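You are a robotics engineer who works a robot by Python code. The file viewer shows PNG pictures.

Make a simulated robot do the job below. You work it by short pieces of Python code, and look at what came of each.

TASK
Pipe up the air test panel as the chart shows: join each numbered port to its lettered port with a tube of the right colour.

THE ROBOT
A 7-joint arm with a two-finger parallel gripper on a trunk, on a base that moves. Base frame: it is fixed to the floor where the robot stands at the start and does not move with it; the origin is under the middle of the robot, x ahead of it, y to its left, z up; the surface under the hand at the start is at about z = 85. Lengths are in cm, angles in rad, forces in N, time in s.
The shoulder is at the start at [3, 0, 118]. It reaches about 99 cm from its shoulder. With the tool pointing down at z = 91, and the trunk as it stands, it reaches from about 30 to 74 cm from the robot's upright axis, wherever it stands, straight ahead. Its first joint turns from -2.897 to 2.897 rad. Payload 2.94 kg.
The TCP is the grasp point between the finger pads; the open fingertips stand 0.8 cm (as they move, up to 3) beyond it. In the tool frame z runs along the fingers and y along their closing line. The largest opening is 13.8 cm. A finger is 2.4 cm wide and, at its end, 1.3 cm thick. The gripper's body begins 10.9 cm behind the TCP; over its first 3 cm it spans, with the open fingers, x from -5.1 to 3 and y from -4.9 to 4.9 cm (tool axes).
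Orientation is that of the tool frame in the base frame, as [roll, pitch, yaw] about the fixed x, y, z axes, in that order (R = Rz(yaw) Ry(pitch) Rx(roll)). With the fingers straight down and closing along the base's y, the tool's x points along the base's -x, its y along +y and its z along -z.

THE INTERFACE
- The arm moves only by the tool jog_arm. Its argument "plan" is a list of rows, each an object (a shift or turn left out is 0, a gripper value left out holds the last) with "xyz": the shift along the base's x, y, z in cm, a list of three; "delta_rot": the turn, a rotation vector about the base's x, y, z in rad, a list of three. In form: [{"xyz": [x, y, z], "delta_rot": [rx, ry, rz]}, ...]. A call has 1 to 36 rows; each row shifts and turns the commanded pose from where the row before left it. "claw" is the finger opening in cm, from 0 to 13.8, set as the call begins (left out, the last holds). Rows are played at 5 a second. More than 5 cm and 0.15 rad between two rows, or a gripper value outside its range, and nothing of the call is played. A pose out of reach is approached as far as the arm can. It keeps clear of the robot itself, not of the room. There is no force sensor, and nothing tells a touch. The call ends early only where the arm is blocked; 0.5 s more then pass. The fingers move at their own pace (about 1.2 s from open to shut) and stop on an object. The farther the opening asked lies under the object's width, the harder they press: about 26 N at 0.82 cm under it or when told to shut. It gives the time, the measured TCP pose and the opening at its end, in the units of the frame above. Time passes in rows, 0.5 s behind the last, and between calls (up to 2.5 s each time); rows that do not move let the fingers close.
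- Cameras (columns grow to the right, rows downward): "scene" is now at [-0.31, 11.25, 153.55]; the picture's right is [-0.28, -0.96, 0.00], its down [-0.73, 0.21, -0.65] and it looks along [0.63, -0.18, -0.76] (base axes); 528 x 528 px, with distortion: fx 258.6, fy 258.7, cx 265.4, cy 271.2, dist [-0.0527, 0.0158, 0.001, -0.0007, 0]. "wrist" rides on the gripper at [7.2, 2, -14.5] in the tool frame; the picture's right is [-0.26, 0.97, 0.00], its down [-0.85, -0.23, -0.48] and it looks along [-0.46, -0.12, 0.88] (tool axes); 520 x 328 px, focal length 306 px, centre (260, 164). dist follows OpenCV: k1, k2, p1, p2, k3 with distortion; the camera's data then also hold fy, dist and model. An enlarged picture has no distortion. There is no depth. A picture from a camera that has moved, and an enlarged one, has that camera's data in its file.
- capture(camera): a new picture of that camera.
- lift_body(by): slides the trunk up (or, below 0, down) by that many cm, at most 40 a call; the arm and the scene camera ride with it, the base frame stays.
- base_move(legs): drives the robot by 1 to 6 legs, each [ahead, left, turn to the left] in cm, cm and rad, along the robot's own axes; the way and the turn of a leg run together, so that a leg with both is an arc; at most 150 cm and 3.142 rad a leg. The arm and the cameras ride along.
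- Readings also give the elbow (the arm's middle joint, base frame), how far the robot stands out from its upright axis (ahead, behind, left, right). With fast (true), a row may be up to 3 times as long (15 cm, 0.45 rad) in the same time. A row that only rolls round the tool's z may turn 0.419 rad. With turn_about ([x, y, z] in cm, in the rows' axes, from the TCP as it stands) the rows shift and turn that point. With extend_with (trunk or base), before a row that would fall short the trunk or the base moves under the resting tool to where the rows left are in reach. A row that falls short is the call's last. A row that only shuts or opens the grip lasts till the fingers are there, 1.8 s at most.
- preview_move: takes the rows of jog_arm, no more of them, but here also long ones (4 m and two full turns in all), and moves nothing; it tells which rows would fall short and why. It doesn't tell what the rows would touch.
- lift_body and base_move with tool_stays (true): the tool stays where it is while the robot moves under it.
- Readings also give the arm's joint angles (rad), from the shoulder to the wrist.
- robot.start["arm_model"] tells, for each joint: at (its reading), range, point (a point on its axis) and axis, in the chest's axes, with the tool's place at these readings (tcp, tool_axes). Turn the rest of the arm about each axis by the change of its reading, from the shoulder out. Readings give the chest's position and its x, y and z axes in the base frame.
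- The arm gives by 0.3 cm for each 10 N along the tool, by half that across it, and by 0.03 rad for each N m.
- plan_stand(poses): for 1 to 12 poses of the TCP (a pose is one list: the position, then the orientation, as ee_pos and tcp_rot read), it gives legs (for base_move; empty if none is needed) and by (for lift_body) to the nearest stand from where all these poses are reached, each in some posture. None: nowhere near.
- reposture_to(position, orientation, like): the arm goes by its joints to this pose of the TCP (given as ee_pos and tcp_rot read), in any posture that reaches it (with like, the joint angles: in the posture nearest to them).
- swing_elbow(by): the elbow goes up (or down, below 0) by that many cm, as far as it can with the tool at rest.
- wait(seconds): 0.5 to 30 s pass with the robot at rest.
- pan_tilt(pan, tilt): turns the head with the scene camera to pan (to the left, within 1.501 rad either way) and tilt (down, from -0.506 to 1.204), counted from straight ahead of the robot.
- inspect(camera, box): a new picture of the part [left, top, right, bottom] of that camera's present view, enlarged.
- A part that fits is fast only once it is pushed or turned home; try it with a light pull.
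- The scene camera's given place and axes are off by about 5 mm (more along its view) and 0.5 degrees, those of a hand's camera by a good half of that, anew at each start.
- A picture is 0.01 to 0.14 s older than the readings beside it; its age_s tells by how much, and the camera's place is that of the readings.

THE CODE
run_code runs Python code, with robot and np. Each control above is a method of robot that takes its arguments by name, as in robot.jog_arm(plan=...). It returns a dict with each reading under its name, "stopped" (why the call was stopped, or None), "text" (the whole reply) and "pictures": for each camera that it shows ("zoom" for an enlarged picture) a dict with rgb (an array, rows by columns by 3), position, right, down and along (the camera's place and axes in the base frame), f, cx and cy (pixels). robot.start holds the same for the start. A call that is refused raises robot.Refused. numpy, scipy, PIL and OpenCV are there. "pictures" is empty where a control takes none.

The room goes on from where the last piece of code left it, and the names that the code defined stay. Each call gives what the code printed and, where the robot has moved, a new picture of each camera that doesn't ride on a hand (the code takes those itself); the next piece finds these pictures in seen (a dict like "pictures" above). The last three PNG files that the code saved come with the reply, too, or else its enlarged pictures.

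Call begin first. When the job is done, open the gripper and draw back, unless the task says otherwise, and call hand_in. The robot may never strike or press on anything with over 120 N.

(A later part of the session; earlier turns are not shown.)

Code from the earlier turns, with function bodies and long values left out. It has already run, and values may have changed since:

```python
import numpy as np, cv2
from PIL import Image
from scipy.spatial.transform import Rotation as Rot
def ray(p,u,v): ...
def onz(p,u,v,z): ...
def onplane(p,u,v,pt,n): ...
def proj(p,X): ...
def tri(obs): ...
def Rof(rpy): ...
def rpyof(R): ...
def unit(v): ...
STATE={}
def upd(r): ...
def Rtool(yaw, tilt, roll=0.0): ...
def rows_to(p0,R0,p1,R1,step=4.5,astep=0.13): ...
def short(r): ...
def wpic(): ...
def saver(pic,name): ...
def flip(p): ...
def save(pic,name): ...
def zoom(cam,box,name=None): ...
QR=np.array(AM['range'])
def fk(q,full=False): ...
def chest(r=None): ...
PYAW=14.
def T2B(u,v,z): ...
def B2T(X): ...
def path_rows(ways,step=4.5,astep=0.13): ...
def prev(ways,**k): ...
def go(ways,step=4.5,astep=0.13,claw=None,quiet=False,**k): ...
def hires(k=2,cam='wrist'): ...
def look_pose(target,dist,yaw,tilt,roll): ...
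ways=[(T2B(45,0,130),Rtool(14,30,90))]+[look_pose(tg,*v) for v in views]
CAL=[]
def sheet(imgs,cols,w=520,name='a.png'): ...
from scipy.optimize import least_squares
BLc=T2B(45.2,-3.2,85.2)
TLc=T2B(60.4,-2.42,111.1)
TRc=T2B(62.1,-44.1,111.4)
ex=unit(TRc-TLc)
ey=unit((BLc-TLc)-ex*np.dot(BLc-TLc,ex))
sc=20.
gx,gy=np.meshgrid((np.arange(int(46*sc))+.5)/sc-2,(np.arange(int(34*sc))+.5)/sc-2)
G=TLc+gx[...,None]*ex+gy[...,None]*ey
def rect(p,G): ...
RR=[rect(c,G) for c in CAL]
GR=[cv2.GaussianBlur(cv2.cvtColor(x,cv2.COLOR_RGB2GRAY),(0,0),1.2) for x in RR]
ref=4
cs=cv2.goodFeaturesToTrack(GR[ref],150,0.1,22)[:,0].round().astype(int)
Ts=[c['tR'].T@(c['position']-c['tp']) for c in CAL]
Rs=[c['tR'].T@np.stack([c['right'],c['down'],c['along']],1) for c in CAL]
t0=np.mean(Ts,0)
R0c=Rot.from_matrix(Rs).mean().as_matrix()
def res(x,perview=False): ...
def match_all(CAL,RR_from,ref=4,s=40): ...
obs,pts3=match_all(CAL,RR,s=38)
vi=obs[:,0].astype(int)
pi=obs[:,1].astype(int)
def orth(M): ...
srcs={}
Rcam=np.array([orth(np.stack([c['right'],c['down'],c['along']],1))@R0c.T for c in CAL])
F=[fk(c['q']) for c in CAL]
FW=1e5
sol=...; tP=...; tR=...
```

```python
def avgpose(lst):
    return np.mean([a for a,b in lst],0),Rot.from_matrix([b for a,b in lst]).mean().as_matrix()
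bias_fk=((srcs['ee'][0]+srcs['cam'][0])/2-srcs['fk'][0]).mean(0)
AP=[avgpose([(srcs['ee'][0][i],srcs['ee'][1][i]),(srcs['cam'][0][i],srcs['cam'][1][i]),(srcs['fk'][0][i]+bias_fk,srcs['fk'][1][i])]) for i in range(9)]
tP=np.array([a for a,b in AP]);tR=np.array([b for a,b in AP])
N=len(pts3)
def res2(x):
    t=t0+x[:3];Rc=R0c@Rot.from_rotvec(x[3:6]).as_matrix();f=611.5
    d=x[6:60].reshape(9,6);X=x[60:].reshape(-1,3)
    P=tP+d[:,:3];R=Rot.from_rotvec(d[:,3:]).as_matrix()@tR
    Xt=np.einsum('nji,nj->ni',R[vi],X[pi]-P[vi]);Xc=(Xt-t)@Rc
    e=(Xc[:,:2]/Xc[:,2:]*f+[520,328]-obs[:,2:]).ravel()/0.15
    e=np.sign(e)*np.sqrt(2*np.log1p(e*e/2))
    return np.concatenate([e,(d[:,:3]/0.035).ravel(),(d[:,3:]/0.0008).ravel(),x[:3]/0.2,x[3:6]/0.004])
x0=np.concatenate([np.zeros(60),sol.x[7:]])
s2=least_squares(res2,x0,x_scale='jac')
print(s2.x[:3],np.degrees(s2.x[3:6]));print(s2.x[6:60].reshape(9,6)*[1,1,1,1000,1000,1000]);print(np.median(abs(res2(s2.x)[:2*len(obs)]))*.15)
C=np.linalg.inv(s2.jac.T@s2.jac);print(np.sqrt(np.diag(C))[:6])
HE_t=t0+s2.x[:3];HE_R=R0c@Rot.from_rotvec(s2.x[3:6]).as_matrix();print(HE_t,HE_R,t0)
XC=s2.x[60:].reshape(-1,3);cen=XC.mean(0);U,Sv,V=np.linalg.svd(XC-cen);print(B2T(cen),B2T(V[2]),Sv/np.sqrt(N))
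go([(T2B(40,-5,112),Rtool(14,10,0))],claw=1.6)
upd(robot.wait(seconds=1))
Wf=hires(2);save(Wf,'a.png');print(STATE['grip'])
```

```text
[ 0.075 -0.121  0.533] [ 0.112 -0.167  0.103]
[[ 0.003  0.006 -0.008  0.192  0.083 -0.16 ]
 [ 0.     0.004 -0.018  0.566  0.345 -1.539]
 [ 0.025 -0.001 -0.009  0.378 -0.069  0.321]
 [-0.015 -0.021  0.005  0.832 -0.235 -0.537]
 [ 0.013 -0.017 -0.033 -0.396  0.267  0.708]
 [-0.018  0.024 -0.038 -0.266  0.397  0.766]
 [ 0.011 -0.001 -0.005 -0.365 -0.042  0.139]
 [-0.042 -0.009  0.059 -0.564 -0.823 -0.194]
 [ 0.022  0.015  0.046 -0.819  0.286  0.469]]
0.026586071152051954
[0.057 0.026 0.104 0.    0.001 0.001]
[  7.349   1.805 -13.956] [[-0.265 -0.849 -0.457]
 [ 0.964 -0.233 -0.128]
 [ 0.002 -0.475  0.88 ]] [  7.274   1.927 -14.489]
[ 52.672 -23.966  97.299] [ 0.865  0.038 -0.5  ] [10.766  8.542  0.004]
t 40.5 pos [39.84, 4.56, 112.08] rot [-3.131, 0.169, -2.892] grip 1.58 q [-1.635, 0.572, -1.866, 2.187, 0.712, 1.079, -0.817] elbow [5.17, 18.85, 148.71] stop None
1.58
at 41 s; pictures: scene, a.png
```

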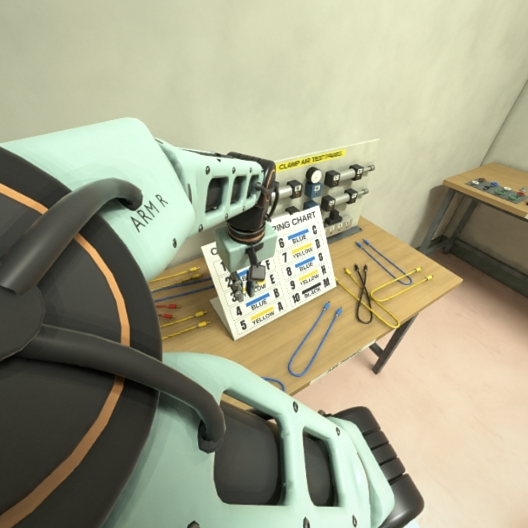

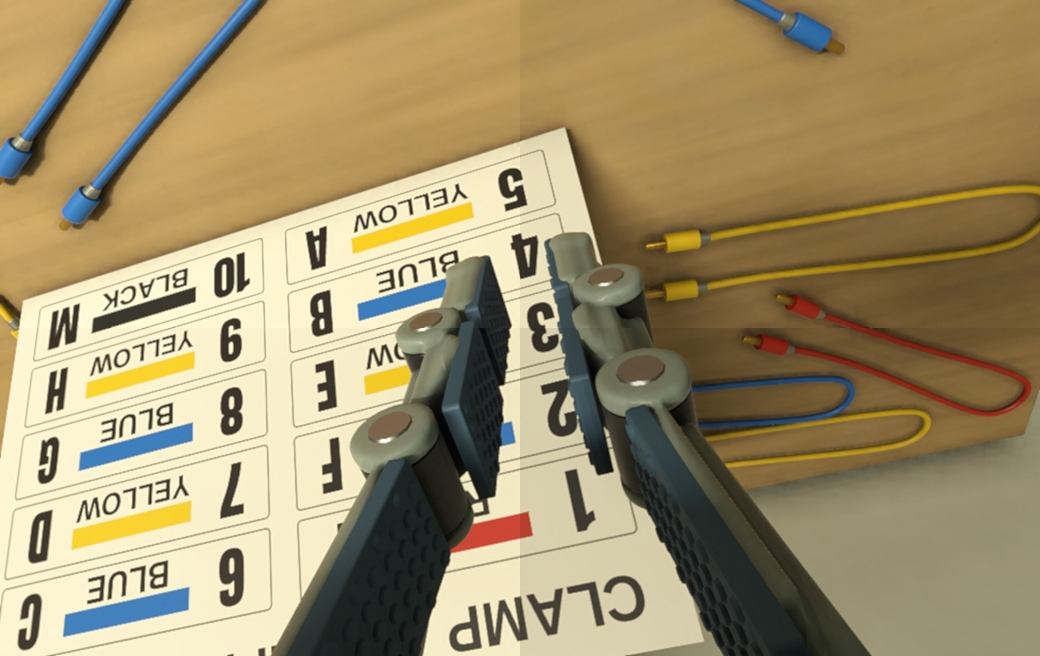

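```python
src7=r'''
NOM_t=np.array([7.274,1.927,-14.489]); NOM_R=None
def orth(M):
    U,_,V=np.linalg.svd(M);return U@V
def avgpose(lst):
    return np.mean([a for a,b in lst],0),Rot.from_matrix([b for a,b in lst]).mean().as_matrix()
def fixcam(p):
    # replace given wrist camera pose by the calibrated one on the averaged tool pose
    Rg=orth(np.stack([p['right'],p['down'],p['along']],1))@NOM_R.T; pg=np.array(p['position'])-Rg@NOM_t
    c,Rc=chest(); pf,Rf=fk(STATE['q'])
    P,R=avgpose([(STATE['pos'],STATE['R']),(pg,Rg),(c+orth(Rc)@pf+FKB,orth(orth(Rc)@Rf))])
    q=dict(p); q['given']=(pg,Rg); q['tp']=P; q['tR']=R; q['q']=list(STATE['q'])
    return setcam(q)
def setcam(q):
    q['position']=q['tp']+q['tR']@HE_t; M=q['tR']@HE_R; q['right'],q['down'],q['along']=M.T
    return q
def toolcam(p):
    q=dict(p); q['position']=HE_t.copy(); q['right'],q['down'],q['along']=HE_R.T; return q
def wz(box=None,name=None):
    p=fixcam(zoom('wrist',box) if box is not None else wpic())
    if name: save(p,name)
    return p
def wh(k=2,name=None):
    p=fixcam(hires(k))
    if name: save(p,name)
    return p
'''
open('lib7.py','w').write(src7); exec(src7)
NOM_t=t0.copy();NOM_R=R0c.copy();FKB=np.array([0.03,-0.08,-0.07])
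Zf=wz([205,105,335,215]);Image.fromarray(Zf['rgb']).resize((1040,656),Image.LANCZOS).save('a.png')
print(Zf['tp']-STATE['pos'],Zf['given'][0]-STATE['pos'])
tc=toolcam(Zf)
for X in [(1.2,-0.79,3),(1.2,0.79,3),(-1.2,-0.79,3),(-1.2,0.79,3),(1.2,-0.79,0.8),(1.2,0.79,0.8),(0,0,0)]:
    print(X,proj(tc,X)*2)
```

```text
[ 0.065 -0.006 -0.05 ] [ 0.096  0.019 -0.062]
(1.2, -0.79, 3) [[376.301 127.469]]
(1.2, 0.79, 3) [[530.829  87.436]]
(-1.2, -0.79, 3) [[441.7   334.166]]
(-1.2, 0.79, 3) [[587.986 298.649]]
(1.2, -0.79, 0.8) [[365.657 218.555]]
(1.2, 0.79, 0.8) [[538.837 174.81 ]]
(0, 0, 0) [[487.985 355.927]]
at 41 s; pictures: a.png
```

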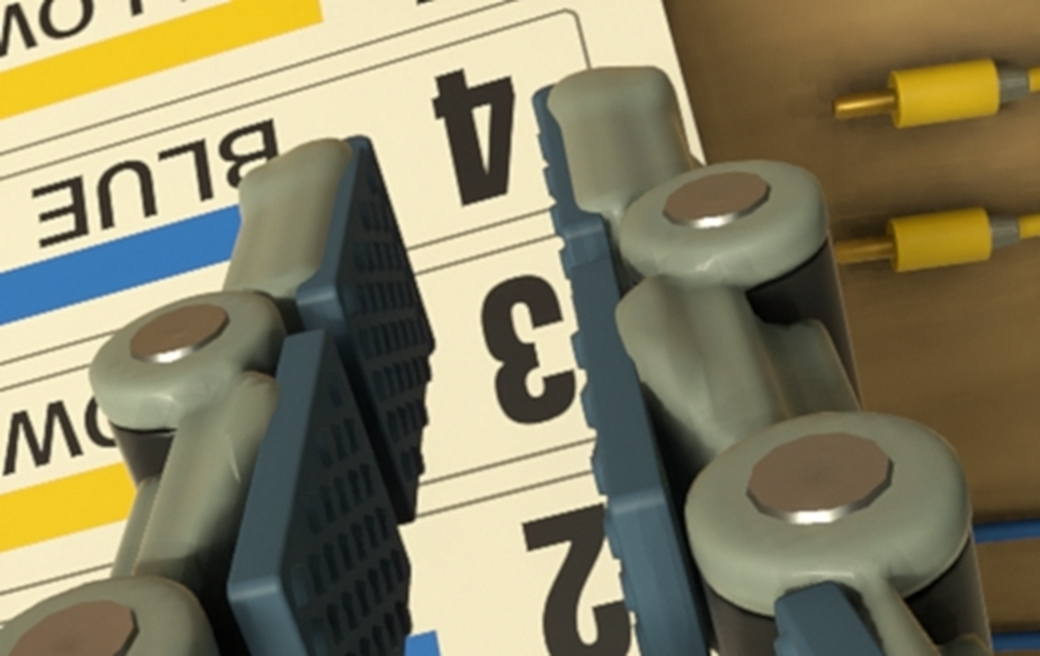

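```python
src8=r'''
from scipy.optimize import least_squares
def ik(p,R,q0=None,ch=None,w=0.3):
    c,Rc=ch or chest(); Rc=orth(Rc)
    pl=Rc.T@(np.array(p)-c); Rl=Rc.T@R
    best=None
    az=np.arctan2(pl[1],pl[0])
    starts=[q0] if q0 is not None else [[-az,0.3,0,1.5,0,1.0,s] for s in (-2,0,2)]+[[-az,0.3,0,1.5,0,-0.5,0]]
    for s in starts:
        def f(q):
            a,b=fk(q); return np.concatenate([(a-pl),Rot.from_matrix(b@Rl.T).as_rotvec()*30,[w*q[2],0.3*w*q[4]]])
        s=np.clip(s,QR[:,0]+0.06,QR[:,1]-0.06)
        r=least_squares(f,s,bounds=(QR[:,0]+0.05,QR[:,1]-0.05))
        if best is None or r.cost<best.cost: best=r
    return best.x,float(np.linalg.norm(best.fun[:6]))
def repost(p=None,R=None,q=None):
    p=STATE['pos'] if p is None else np.array(p); R=STATE['R'] if R is None else R
    if q is None:
        q,e=ik(p,R); print('ik',q,e)
    r=upd(robot.reposture_to(position=[float(x) for x in p],orientation=[float(x) for x in rpyof(R)],like=[float(x) for x in q])); short(r); return r
def ortho(pics,u0,u1,v0,v1,z=85.5,sc=8,name=None,grid=10):
    vv,uu=np.meshgrid(v1-(np.arange(int((v1-v0)*sc))+.5)/sc,u1-(np.arange(int((u1-u0)*sc))+.5)/sc)
    a=np.radians(PYAW);G=np.stack([uu*np.cos(a)-vv*np.sin(a),uu*np.sin(a)+vv*np.cos(a),np.full_like(uu,z)],-1)
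    out=np.zeros(G.shape,np.uint8);best=np.full(uu.shape,1e9)
    for p in pics:
        uv=proj(p,G.reshape(-1,3)).reshape(G.shape[0],G.shape[1],2).astype(np.float32)-0.5
        H,W=p['rgb'].shape[:2]; D=G-p['position']
        ok=(uv[...,0]>0)&(uv[...,0]<W-1)&(uv[...,1]>0)&(uv[...,1]<H-1)&(D@p['along']>0)
        d=np.linalg.norm(D[...,:2],axis=-1)
        if 'mask' in p: ok&=cv2.remap(p['mask'],uv[...,0],uv[...,1],cv2.INTER_NEAREST)==0
        m=ok&(d<best); im=cv2.remap(p['rgb'],uv[...,0],uv[...,1],cv2.INTER_LINEAR); out[m]=im[m]; best[m]=d[m]
    if grid:
        for u in np.arange(np.ceil(u0/grid)*grid,u1,grid):
            y=int((u1-u)*sc); out[y,::4]=(255,255,255); cv2.putText(out,'u%g'%u,(2,y-2),0,0.4,(255,255,255),1)
        for v in np.arange(np.floor(v1/grid)*grid,v0,-grid):
            x=int((v1-v)*sc); out[::4,x]=(255,255,255); cv2.putText(out,'%g'%v,(x+2,12),0,0.4,(255,255,255),1)
    if name: Image.fromarray(out).save(name)
    return out
'''
open('lib8.py','w').write(src8); exec(src8)
go([(T2B(42,5,122),Rtool(14,10,0))],claw=0)
repost(T2B(45,10,122),Rtool(14,0,0))
go([(T2B(48,14,122),Rtool(14,-10,0))]); upd(robot.wait(seconds=0.5))
M1=wh(2,'a.png')
```

```text
t 42.7 pos [39.77, 15.59, 121.89] rot [-3.141, 0.174, -2.895] grip 0.03 q [-1.81, 0.681, -1.963, 1.899, 0.705, 1.398, -0.522] elbow [1.12, 21.7, 146.54] stop None
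ik [-0.495  0.138 -0.     1.641 -0.     1.362  0.251] 3.93864627471339e-08
t 46.5 pos [41.32, 20.57, 121.96] rot [3.141, 0.001, -2.898] grip 0.03 q [-0.543, 0.143, -0.056, 1.637, 0.009, 1.361, 0.241] elbow [10.43, 4.15, 153.25] stop None
t 47.4 pos [42.99, 25.28, 122.07] rot [-3.138, -0.176, -2.899] grip 0.03 q [-0.511, 0.393, 0.038, 1.306, 0.035, 1.616, 0.304] elbow [17.77, 8.49, 149.75] stop None
at 48 s; pictures: scene, a.png
```

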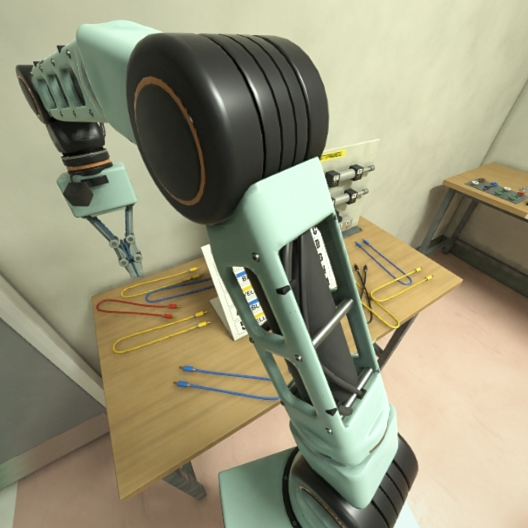

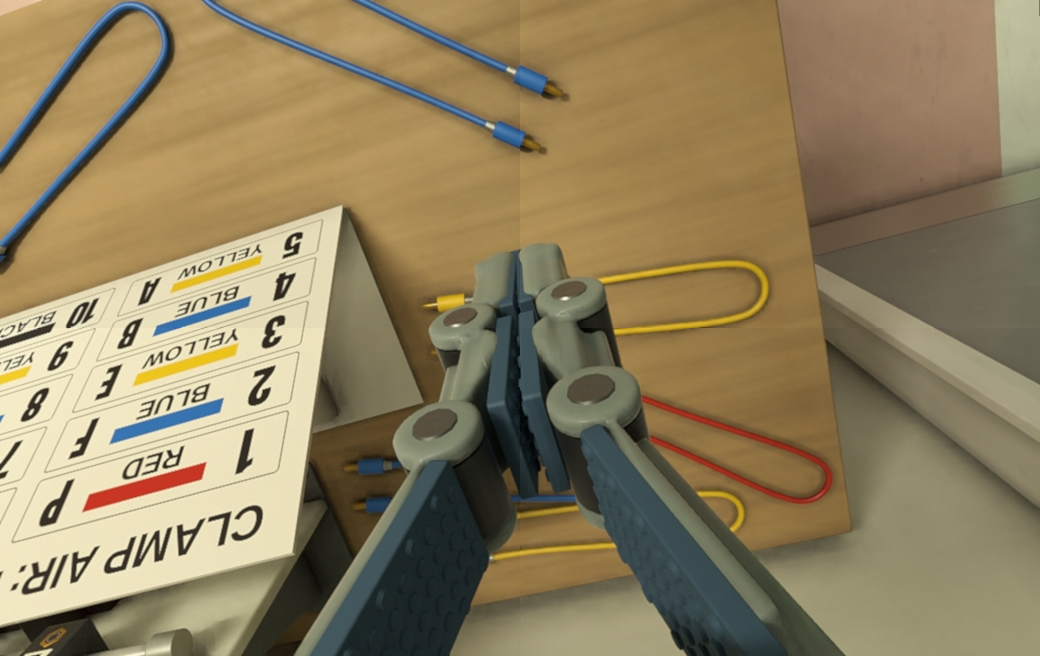

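```python
src9=r'''
def openmask(k=2):
    m=np.zeros((328*k,520*k),np.uint8)
    for poly in ([(0,262),(60,204),(105,172),(134,164),(158,205),(138,248),(128,262),(108,304),(84,328),(0,328)],[(391,98),(430,93),(494,108),(520,130),(520,328),(460,328),(494,250),(436,188),(394,152)]):
        cv2.fillPoly(m,[(np.array(poly)*k).astype(np.int32)],255)
    return m
def survey(p,R,k=2):
    go([(p,R)],claw=13.8,quiet=True); upd(robot.wait(seconds=0.6)); m=wh(k); m['mask']=openmask(k); return m
'''
open('lib9.py','w').write(src9); exec(src9)
MS=[]
for u,v,z,t in [(62,10,124,-5),(48,12,122,-10),(34,8,120,-20),(32,-20,120,-20),(36,-45,120,-10),(36,-60,118,0)]:
    w=(T2B(u,v,z),Rtool(14,t,0))
    pr=prev([w])
    if 'every row' not in pr: print(u,v,pr); continue
    MS.append(survey(*w))
short(STATE['r'])
o=ortho(MS,15,95,-105,40,sc=8,name='a.png')
```

```text
36 -60 would fall short: row 4 (row 4: the arm is stretched; short by 2.8 cm and 0.035 rad; the last pose is in reach with the trunk moved by 5.0 cm; with extend_with the robot looks for a place from which the rows are in reach)
t 58.5 pos [45.93, -34.9, 119.78] rot [-3.14, -0.178, -2.9] grip 13.81 q [0.428, 0.62, -0.349, 1.044, 0.054, 1.607, -0.969] elbow [23.77, -10.93, 145.41] stop None
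at 58 s; pictures: scene, a.png
```

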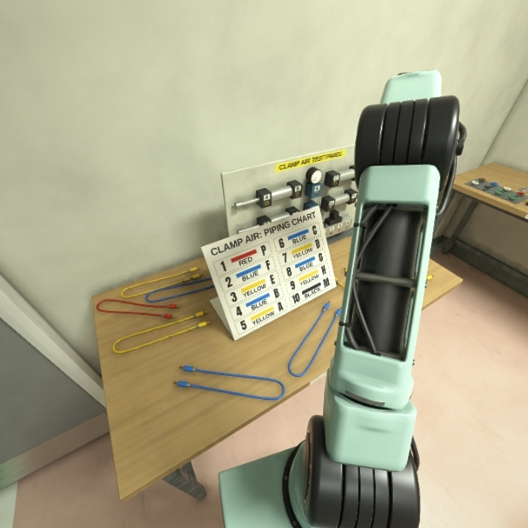

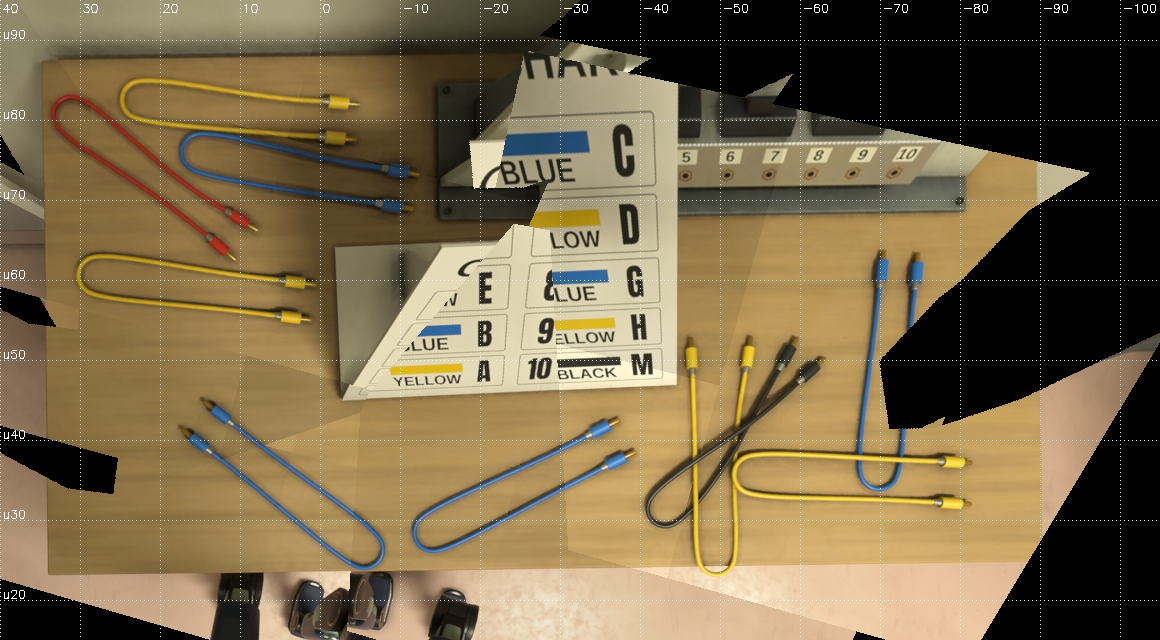

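```python
import pickle
def RT(yaw,tilt,roll=0.): return Rtool(PYAW+yaw,tilt,roll)
def wzat(X,half=40,name=None,aspect=True):
    # zoom around a world point
    c=dict(position=STATE['pos']+STATE['R']@HE_t,f=305.75,cx=260.,cy=164.); c['right'],c['down'],c['along']=(STATE['R']@HE_R).T
    u,v=proj(c,X)[0]; hw=half*520/328
    u=np.clip(u,hw,520-hw); v=np.clip(v,half,328-half)
    return wz([u-hw,v-half,u+hw,v+half],name)
go([(T2B(32,-15,120),RT(10,10)),(T2B(36,8,104),RT(52,25))],claw=13.8); upd(robot.wait(seconds=0.6))
Xp=T2B(42,14.5,85.8)
PA=wzat(Xp,35,'a.png')
go([(T2B(46,16,100),RT(-30,0))]); upd(robot.wait(seconds=0.6))
PB=wzat(Xp,40,'b.png')
```

```text
t 62.4 pos [32.74, 16.34, 103.99] rot [3.141, 0.431, -1.982] grip 13.81 q [-0.878, -0.059, -0.632, 2.52, 0.682, 0.497, -1.497] elbow [5.07, -0.97, 154.07] stop None
t 66.0 pos [40.92, 26.76, 100.07] rot [-3.139, 0.006, 2.859] grip 13.81 q [-1.157, 0.543, -0.682, 1.885, 0.436, 0.866, 0.539] elbow [13.27, 18.24, 147.24] stop None
at 67 s; pictures: scene, a.png, b.png
```

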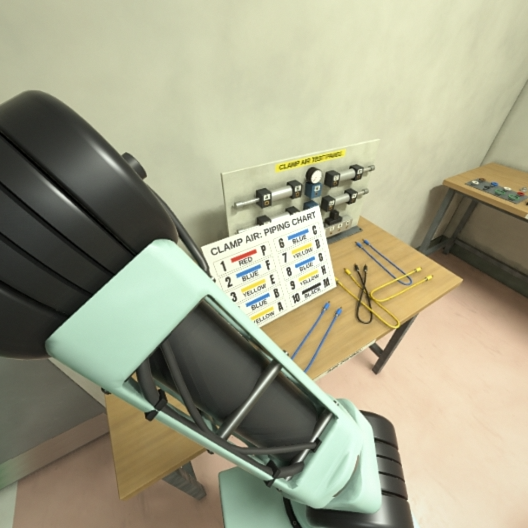

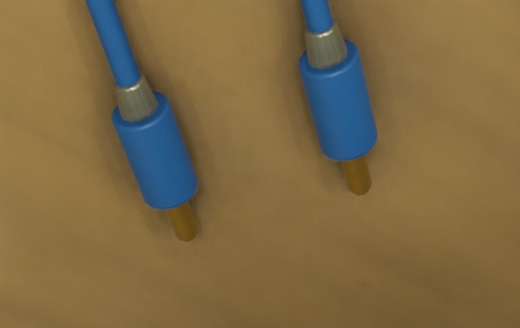

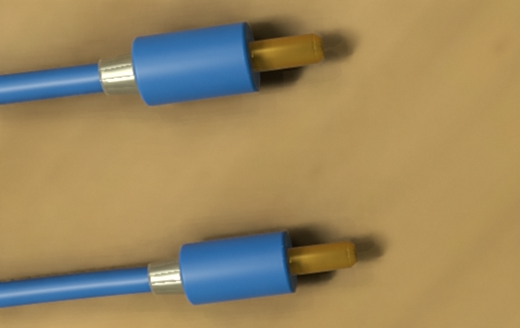

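```python
for n,a,b in [('tip1',(360,190),(322,48)),('rear1',(324,55),(137,71)),('tip2',(185,236),(353,254)),('rear2',(138,112),(184,274))]:
    X,e=tri([(PA,*a),(PB,*b)]);print(n,B2T(X),e)
src10=r'''
from scipy.ndimage import map_coordinates, gaussian_filter
from scipy.spatial import ConvexHull
def basis(a):
    a=unit(a); e1=unit(np.cross([0,0,1.],a)) if abs(a[2])<0.95 else unit(np.cross([0,1.,0],a)); return a,e1,np.cross(a,e1)
def cyl_sil(cam,P,a,s0,s1,r,n=24,ends=(1,1),ns=14):
    # 3D points on the silhouette of a cylinder, with 3D tangents; returned in a fixed order
    a=unit(a); d=np.array(cam)-P; d=d-a*np.dot(d,a); D=np.linalg.norm(d); d/=D; w=np.cross(a,d)
    ph=np.arccos(min(r/D,1)); pts=[];tan=[];out=[]
    for sg in (1,-1):
        o=np.cos(ph)*d+sg*np.sin(ph)*w
        for s in np.linspace(s0,s1,ns+2)[1:-1]:
            pts.append(P+a*s+r*o);tan.append(a);out.append(o)
    ca=np.dot(np.array(cam)-P,a)
    for s,sg,on in ((s0,-1,ends[0]),(s1,1,ends[1])):
        if not on: continue
        facing=(ca-s)*sg>0
        angs=np.linspace(ph,2*np.pi-ph,n//2+2)[1:-1] if facing else np.linspace(-ph,ph,n//2+2)[1:-1]
        for t in angs:
            o=np.cos(t)*d+np.sin(t)*w
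            pts.append(P+a*s+r*o);tan.append(-np.sin(t)*d+np.cos(t)*w);out.append(a*sg)
    return np.array(pts),np.array(tan),np.array(out)
def lab(p):
    if '_lab' not in p:
        L=cv2.cvtColor(p['rgb'].astype(np.float32)/255,cv2.COLOR_RGB2Lab); L[...,0]*=0.7
        p['_lab']=cv2.GaussianBlur(L,(0,0),0.8)
    return p['_lab']
def edges(p,pts,tan,w):
    uv=proj(p,pts); t=proj(p,pts+0.01*tan)-uv; t/=np.linalg.norm(t,axis=1)[:,None]+1e-12; n=np.stack([t[:,1],-t[:,0]],1)
    s=np.arange(-w-1,w+1.01,0.5); L=lab(p); prof=0
    for k in (-1.5,0,1.5):
        q=uv[:,None]+n[:,None]*s[None,:,None]+k*t[:,None]-0.5
        prof=prof+np.stack([map_coordinates(L[...,c],[q[...,1],q[...,0]],order=1,mode='nearest') for c in range(3)],-1)/3
    g=np.linalg.norm(prof[:,4:]-prof[:,:-4],axis=-1)/2; ss=s[2:-2]
    gw=g*np.exp(-0.5*(ss/(w*1.0))**2)
    j=np.clip(np.argmax(gw,1),1,len(ss)-2); i=np.arange(len(j))
    den=g[i,j-1]-2*g[i,j]+g[i,j+1]; off=np.clip(np.where(den<-1e-6,(g[i,j-1]-g[i,j+1])/(2*np.minimum(den,-1e-6)),0),-1,1)
    H,W=L.shape[:2]; ins=(uv[:,0]>2)&(uv[:,0]<W-2)&(uv[:,1]>2)&(uv[:,1]<H-2)
    return uv+n*(ss[j]+0.5*off)[:,None],n,np.clip(g[i,j]/5,0,1)*ins
def efit(pics,model,x0,prior,ws=(10,6,4,3,2)):
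    # model(x,p)->pts,tan[,weights]; prior(x)->residuals in sigmas
    x=np.array(x0,float)
    for w in ws:
        E=[]
        for p in pics:
            m=model(x,p); e=list(edges(p,m[0],m[1],w))
            if len(m)>2: e[2]=e[2]*m[2]
            E.append(e)
        def f(x):
            R=[]
            for p,(q,n,wt) in zip(pics,E):
                e=((proj(p,model(x,p)[0])-q)*n).sum(1); c=max(w/4,0.7)
                R.append(wt*np.sign(e)*c*np.sqrt(np.log1p((e/c)**2)))
            return np.concatenate(R+[np.atleast_1d(prior(x))])
        s=least_squares(f,x,diff_step=None,x_scale='jac',max_nfev=25); x=s.x
    errs=np.concatenate([(((proj(p,model(x,p)[0])-q)*n).sum(1))[wt>0.3] for p,(q,n,wt) in zip(pics,E)])
    return x,dict(n=len(errs),inl=round(float((abs(errs)<1).mean()),2),med=round(float(np.median(abs(errs))),2))
def overlay(p,ptsl,name=None,k=2,cols=((255,0,255),(0,255,0),(0,255,255),(255,255,255))):
    im=cv2.resize(p['rgb'],None,fx=k,fy=k,interpolation=cv2.INTER_CUBIC)
    for i,pts in enumerate(ptsl):
        for u,v in proj(p,pts):
            if abs(u)<1e4 and abs(v)<1e4: cv2.circle(im,(int(round((u*k-.5)*16)),int(round((v*k-.5)*16))),18,cols[i%len(cols)],-1,cv2.LINE_AA,4)
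    if name: Image.fromarray(im).save(name)
    return im
def axisT(yaw,el):
    a=np.radians(yaw+PYAW);e=np.radians(el); return np.array([np.cos(a)*np.cos(e),np.sin(a)*np.cos(e),np.sin(e)])
'''
open('lib10.py','w').write(src10); exec(src10)
def mdl(x,p):
    P=T2B(*x[:3]);a=axisT(x[3],x[4])
    A=cyl_sil(p['position'],P,a,-x[5],0,x[6]);Bp=cyl_sil(p['position'],P,a,0.6,x[7],x[8],ends=(0,1),n=10,ns=6)
    return np.vstack([A[0],Bp[0]]),np.vstack([A[1],Bp[1]])
outs=[]
for tip,rear in [(((360,190),(322,48)),((324,55),(137,71))),(((185,236),(353,254)),((138,112),(184,274)))]:
    t=tri([(PA,*tip[0]),(PB,*tip[1])])[0];rr=tri([(PA,*rear[0]),(PB,*rear[1])])[0]
    a=unit(t-rr);P=B2T(t-a*1.4);aT=B2T(a)
    x0=[*P,np.degrees(np.arctan2(aT[1],aT[0])),np.degrees(np.arcsin(aT[2])),2.3,0.7,1.4,0.28]
    x,inf=efit([PA,PB],mdl,x0,lambda x:[0.]);print(x,inf);outs.append(x)
sheet([overlay(p,[mdl(x,p)[0] for x in outs]) for p in (PA,PB)],1,900,'a.png')
```

```text
tip1 [41.34  17.138 85.581] [0.025, 0.025]
rear1 [38.88  13.994 85.601] [0.073, 0.073]
tip2 [44.832 14.355 85.589] [0.048, 0.048]
rear2 [42.379 11.312 85.715] [0.056, 0.056]
[40.339 15.896 85.588 51.778 -5.189  2.323  0.709  1.59   0.296] {'n': 133, 'inl': 0.65, 'med': 0.6}
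[43.844 13.168 85.606 50.96  -4.804  2.333  0.695  1.575  0.291] {'n': 134, 'inl': 0.89, 'med': 0.47}
at 67 s; pictures: a.png
```

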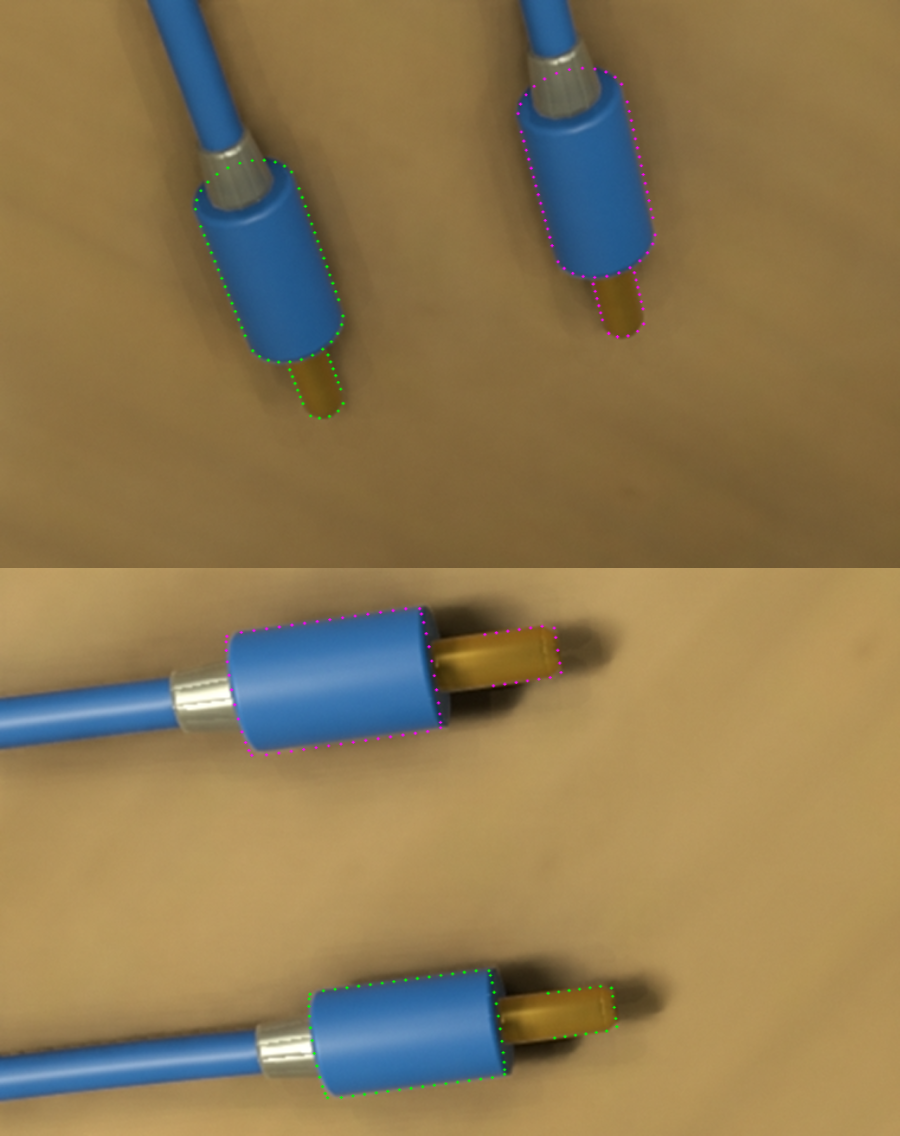

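```python
w=[(T2B(50,16,104),RT(-38,10)),(T2B(46,10.5,97),RT(-38,45))]
# look from the robot's side, low, across the plugs
p,R=look_pose(T2B(42,14.5,85.6),26,PYAW-38,42,0); print(B2T(p))
go([(T2B(42,16,104),RT(-38,20)),(p,R)]); upd(robot.wait(seconds=0.6))
PC=wzat(Xp,40,'b.png')
outs2=[]
for x0 in outs:
    x,inf=efit([PA,PB,PC],mdl,x0,lambda x:[0.]);print(x,inf);outs2.append(x)
overlay(PC,[mdl(x,PC)[0] for x in outs2],'a.png')
```

```text
[35.487 21.009 88.641]
t 69.2 pos [29.8, 29.2, 88.5] rot [3.14, 0.735, 2.715] grip 13.81 q [-1.861, 0.887, -0.63, 2.168, -0.572, 0.449, 2.354] elbow [-3.33, 28.95, 138.59] stop None
[40.329 15.895 85.677 52.421 -0.206  2.284  0.698  1.59   0.296] {'n': 176, 'inl': 0.74, 'med': 0.71}
[43.915 13.238 85.544 51.515 -2.304  2.422  0.695  1.461  0.289] {'n': 178, 'inl': 0.76, 'med': 0.42}
at 70 s; pictures: scene, b.png, a.png
```

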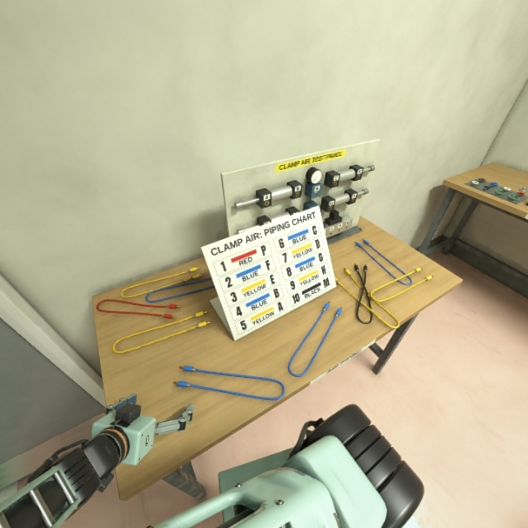

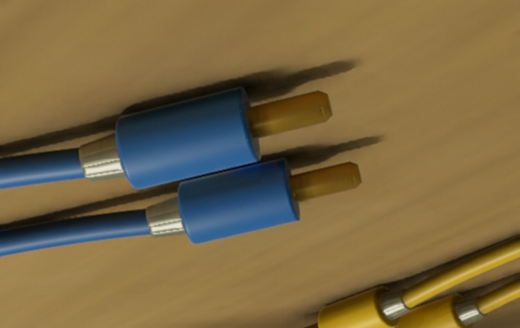

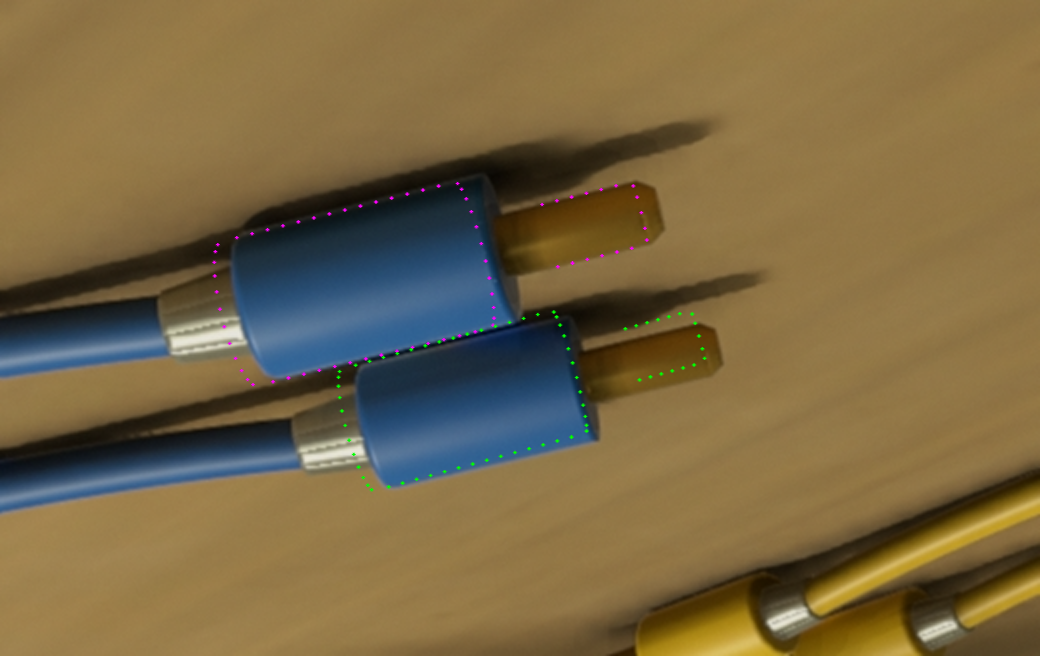

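```python
src11=r'''
PL_R,PL_L,PIN_R,PIN_L=0.70,2.36,0.295,1.53
ZAX=85.62
def plug_pts(cam,P,a,pin=True):
    A=cyl_sil(cam,P,a,-PL_L+0.03,-0.03,PL_R)
    if not pin: return A[0],A[1]
    Bp=cyl_sil(cam,P,a,0.65,PIN_L-0.12,PIN_R,ends=(0,0),ns=6)
    return np.vstack([A[0],Bp[0]]),np.vstack([A[1],Bp[1]])
def fit_table(p,u,v,yaw,z=None,ws=(14,9,6,4,3,2),freez=False):
    z=ZAX if z is None else z
    m=lambda x,p: plug_pts(p['position'],T2B(x[0],x[1],x[2]),axisT(x[3],x[4]))
    x,inf=efit([p],m,[u,v,z,yaw,0],lambda x:[(x[2]-z)/(0.5 if freez else 0.003),x[4]/(5 if freez else 0.02)],ws)
    return x,inf,m(x,p)[0]
def grasp_pose(x,th=28,back=0.1,clear=0.12,roll=0):
    # x: u,v,z,yaw of the plug's front face centre
    R=RT(x[3],th); a=axisT(x[3],0); t=np.radians(th)
    P=T2B(x[0],x[1],x[2])-a*(3*np.sin(t)+1.2*np.cos(t)+back)
    P[2]=x[2]-PL_R+clear+3*np.cos(t)+1.2*np.sin(t)
    return P,R
def jog(d=(0,0,0),rv=(0,0,0),n=1,claw=None,hold=0,**k):
    rows=[{'xyz':(np.array(d,float)/n).tolist(),'delta_rot':(np.array(rv,float)/n).tolist()} for _ in range(n)]+[{'xyz':[0,0,0]}]*hold
    if claw is not None: k['claw']=claw
    r=upd(robot.jog_arm(plan=rows,**k))
    if r['stopped'] or 'out of reach' in r['text']: print('!!',r['text'])
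    return r
def grip(c): return jog(claw=c)
def settle(t=0.5): return upd(robot.wait(seconds=t))
def moveby(p,P,R,n=None,step=1.5,**k):
    # relative move from the pose of picture p to (P,R)
    d=np.array(P)-p['tp']; rv=Rot.from_matrix(R@p['tR'].T).as_rotvec()
    n=n or int(max(1,np.ceil(np.linalg.norm(d)/step),np.ceil(np.linalg.norm(rv)/0.08)))
    return jog(d,rv,n,**k)
'''
open('lib11.py','w').write(src11); exec(src11)
x=np.array([40.35,15.95,ZAX,52.2,0])
P,R=grasp_pose(x)
go([(T2B(38,18,100),RT(-20,25))],claw=3.6,quiet=True)
repost(P+[0,0,10],R)
go([(P+[0,0,2.5],R)]);settle()
p=wzat(T2B(*x[:3])-axisT(x[3],0)*0.8,50)
x,inf,pts=fit_table(p,x[0],x[1],x[3]);print(x,inf);overlay(p,[pts],'a.png')
```

```text
ik [-0.382  0.207  0.02   2.504  1.391  0.329 -2.074] 0.0022622497306242348
t 76.3 pos [34.3, 22.89, 98.2] rot [3.14, 0.49, -1.989] grip 3.65 q [-0.354, 0.201, 0.052, 2.505, 1.372, 0.325, -2.053] elbow [12.7, 4.12, 152.71] stop None
t 77.2 pos [34.32, 22.67, 90.85] rot [3.138, 0.49, -1.991] grip 3.65 q [-0.396, 0.461, 0.003, 2.512, 2.094, 0.384, -2.822] elbow [20.7, 7.32, 148.81] stop None
[40.573 16.043 85.62  51.827  0.   ] {'n': 62, 'inl': 0.87, 'med': 0.18}
at 78 s; pictures: scene, a.png
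```

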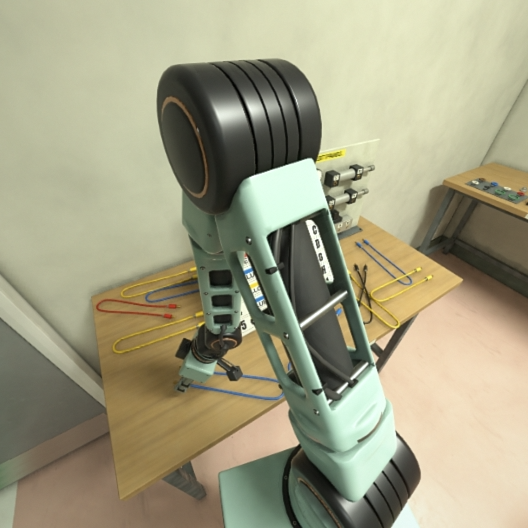

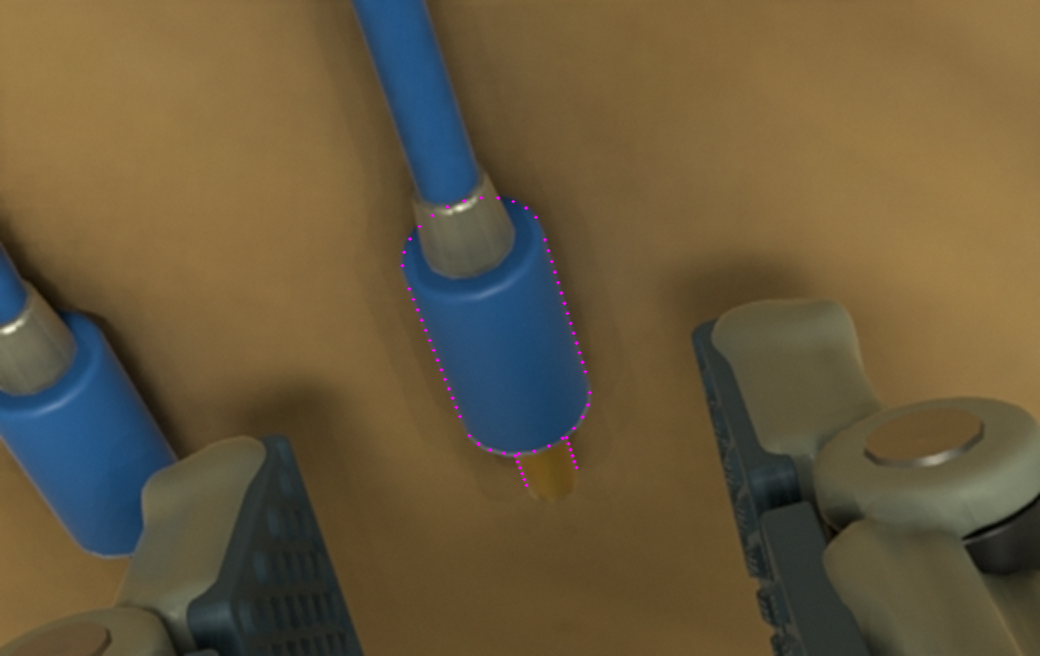

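```python
x[:2]=(x[:2]+[40.4,15.95])/2
P,R=grasp_pose(x)
moveby(p,P,R);settle()
p1=wz([210,90,320,180]); x1,inf,pts=fit_table(p1,x[0],x[1],x[3]);print(x1,inf,'tool err',p1['tp']-P)
x1f,inf,_=fit_table(p1,x[0],x[1],x[3],freez=True);print(x1f,inf)
o1=overlay(p1,[pts])
r=grip(0); settle(); short(STATE['r'])
p2=wz([210,90,320,180]); x2,inf,pts=fit_table(p2,x[0],x[1],x[3]);print(x2,inf)
o2=overlay(p2,[pts]); sheet([o1,o2],1,800,'a.png')
```

```text
[40.529 16.1   85.62  51.773  0.   ] {'n': 60, 'inl': 0.95, 'med': 0.42} tool err [-0.071  0.154 -0.104]
[40.427 16.    85.728 51.853  0.279] {'n': 61, 'inl': 0.97, 'med': 0.13}
t 80.2 pos [34.19, 23.15, 88.17] rot [-3.137, 0.492, -1.984] grip 1.41 q [-0.564, 0.56, -0.157, 2.496, 2.199, 0.49, -2.889] elbow [21.91, 11.14, 146.65] stop None
[40.468 16.15  85.62  52.171  0.   ] {'n': 43, 'inl': 0.77, 'med': 0.34}
at 80 s; pictures: scene, a.png
```

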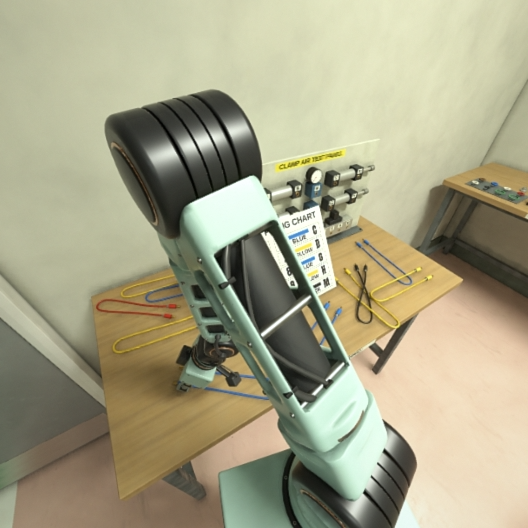

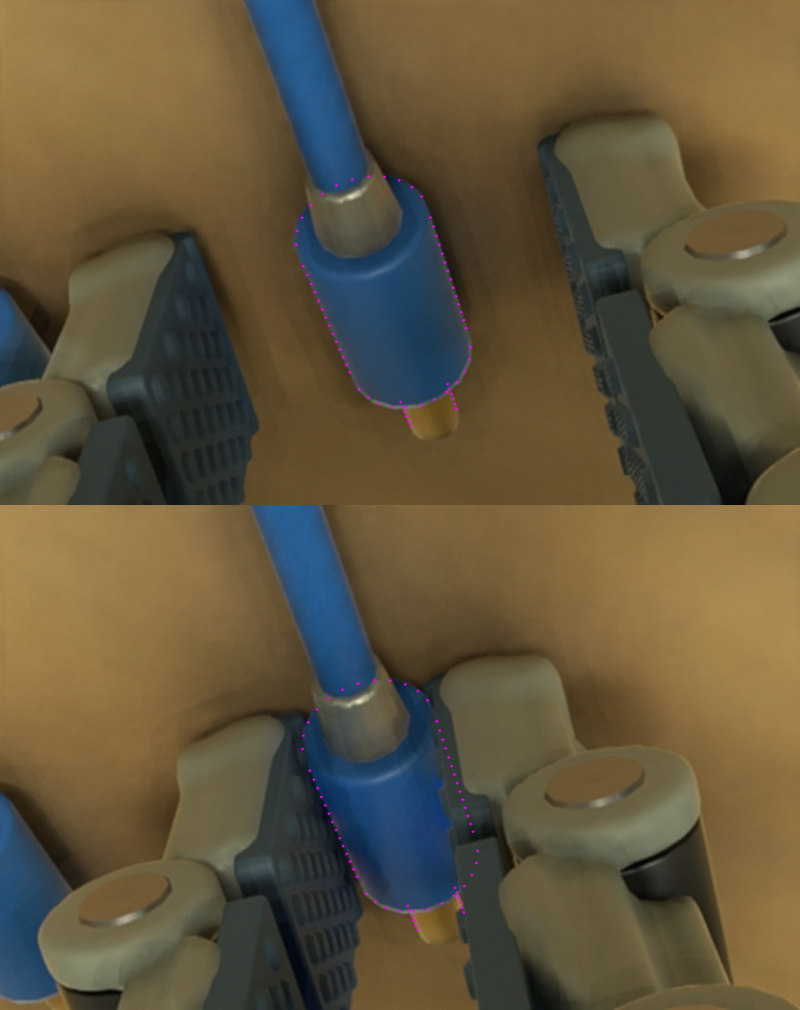

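```python
ZAX=85.70
robot.pan_tilt(pan=0.25,tilt=1.0)
jog((0,0,3),n=2)
go([(T2B(38,22,103),RT(30,28))],step=2.5); settle()
s=zoom('scene',[130,130,400,400],'a.png')
p3=wz([210,90,320,180]);save(p3,'b.png'); save(wpic(),'c.png')
```

```text
t 85.0 pos [31.55, 30.46, 103.4] rot [3.137, 0.483, -2.378] grip 1.41 q [0.255, 0.147, 1.14, 2.447, 2.283, -0.222, -2.257] elbow [10.67, 1.46, 153.36] stop None
at 86 s; pictures: scene, a.png, b.png, c.png
```

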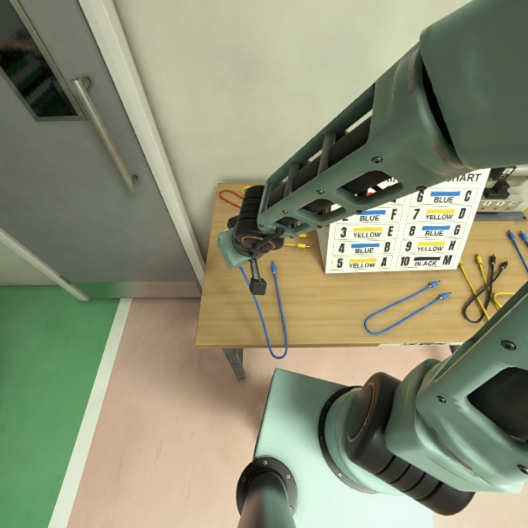

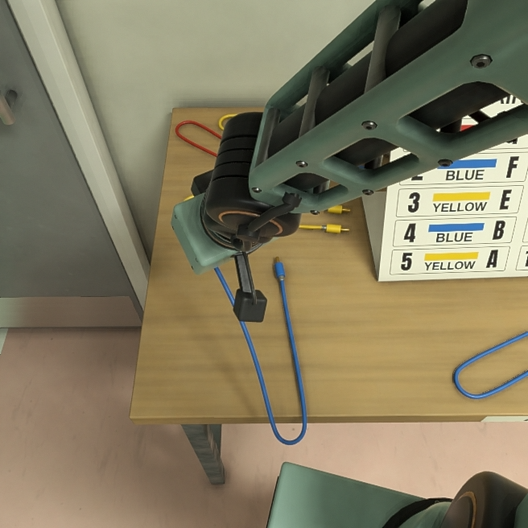

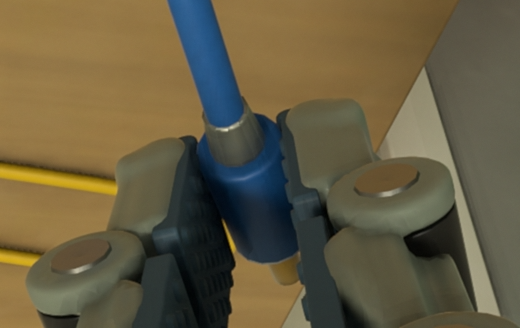

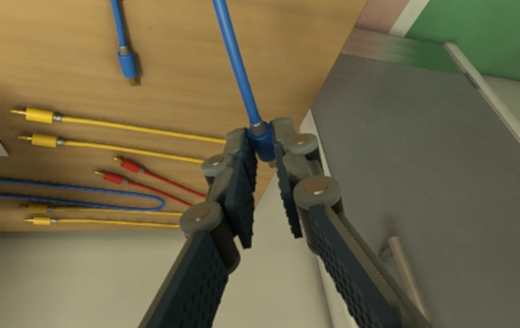

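```python
repost(T2B(42,22,108),RT(45,28))
go([(T2B(44,24,118),RT(70,28))],step=2.5); settle(1.5)
robot.pan_tilt(pan=0.4,tilt=0.9)
s=zoom('scene',[100,100,430,430],'a.png')
save(wpic(),'c.png')
```

```text
ik [-0.666  0.054  0.006  2.279  0.456  0.382 -0.745] 0.0004875523344405088
Traceback (most recent call last):
  File "code26", line 2, in <module>
    repost(T2B(42,22,108),RT(45,28))
    ~~~~~~^^^^^^^^^^^^^^^^^^^^^^^^^^
Refused: it found no way there; nothing moved
at 86 s; pictures: scene
```

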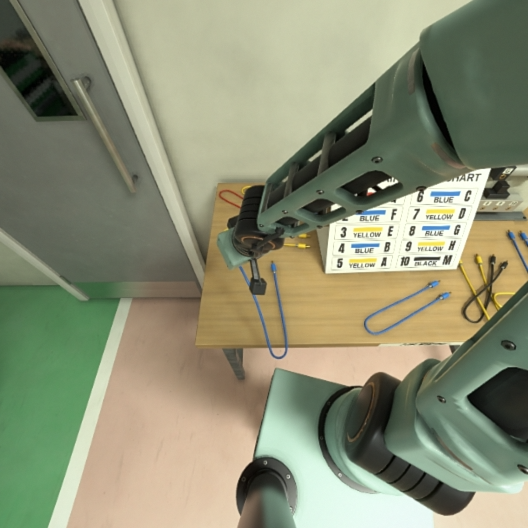

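```python
w=[(T2B(44,22,110),RT(35,22)),(T2B(46,24,120),RT(70,22))]
print(prev(w,step=2.5))
go(w,step=2.5); settle(1.5)
robot.pan_tilt(pan=0.4,tilt=0.9)
s=zoom('scene',[100,100,430,430],'a.png')
save(wpic(),'c.png')
```

```text
every row is in reach
t 87.8 pos [38.92, 34.57, 119.82] rot [-3.139, 0.382, -1.676] grip 1.41 q [0.328, 1.236, 2.035, 1.766, 1.965, -1.548, -3.016] elbow [36.0, -7.77, 131.44] stop None
at 90 s; pictures: scene, a.png, c.png
```

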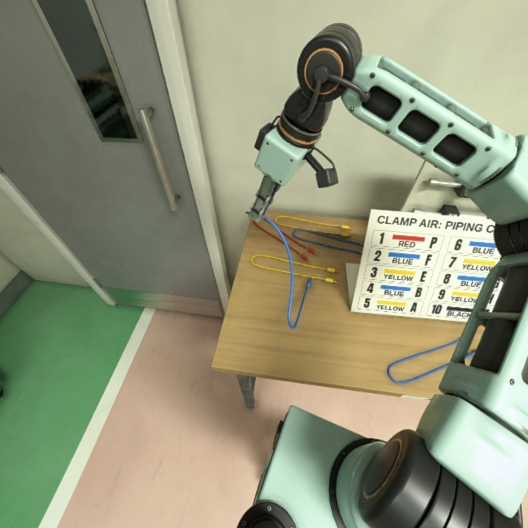

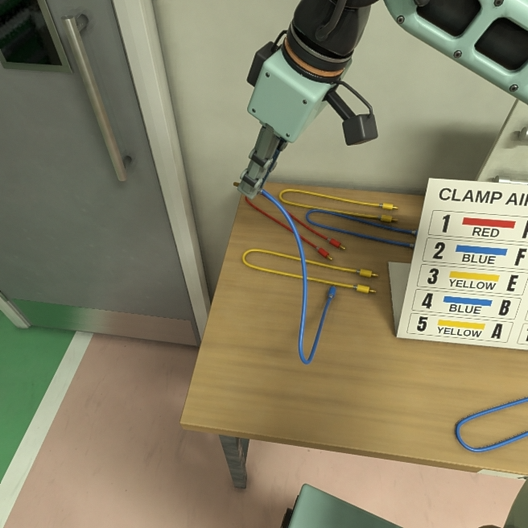

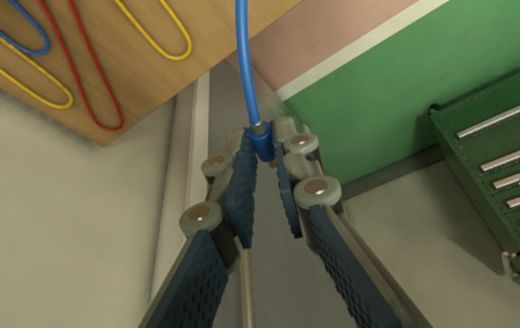

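```python
print(B2T(onz(s,332,292,85.7)))
w=[(T2B(44,28,108),RT(72,28)),(T2B(44,33,97),RT(80,28))]
print(prev(w,step=2.5))
go(w,step=2.5); settle(1)
s=zoom('scene',[100,100,430,430],'a.png')
save(wpic(),'c.png')
```

```text
[53.605  9.676 85.7  ]
every row is in reach
t 93.2 pos [34.72, 42.63, 96.86] rot [-3.138, 0.495, -1.503] grip 1.41 q [0.241, 1.578, 1.618, 2.004, 1.515, -1.129, -3.002] elbow [38.96, -5.3, 119.16] stop None
at 94 s; pictures: scene, a.png, c.png
```

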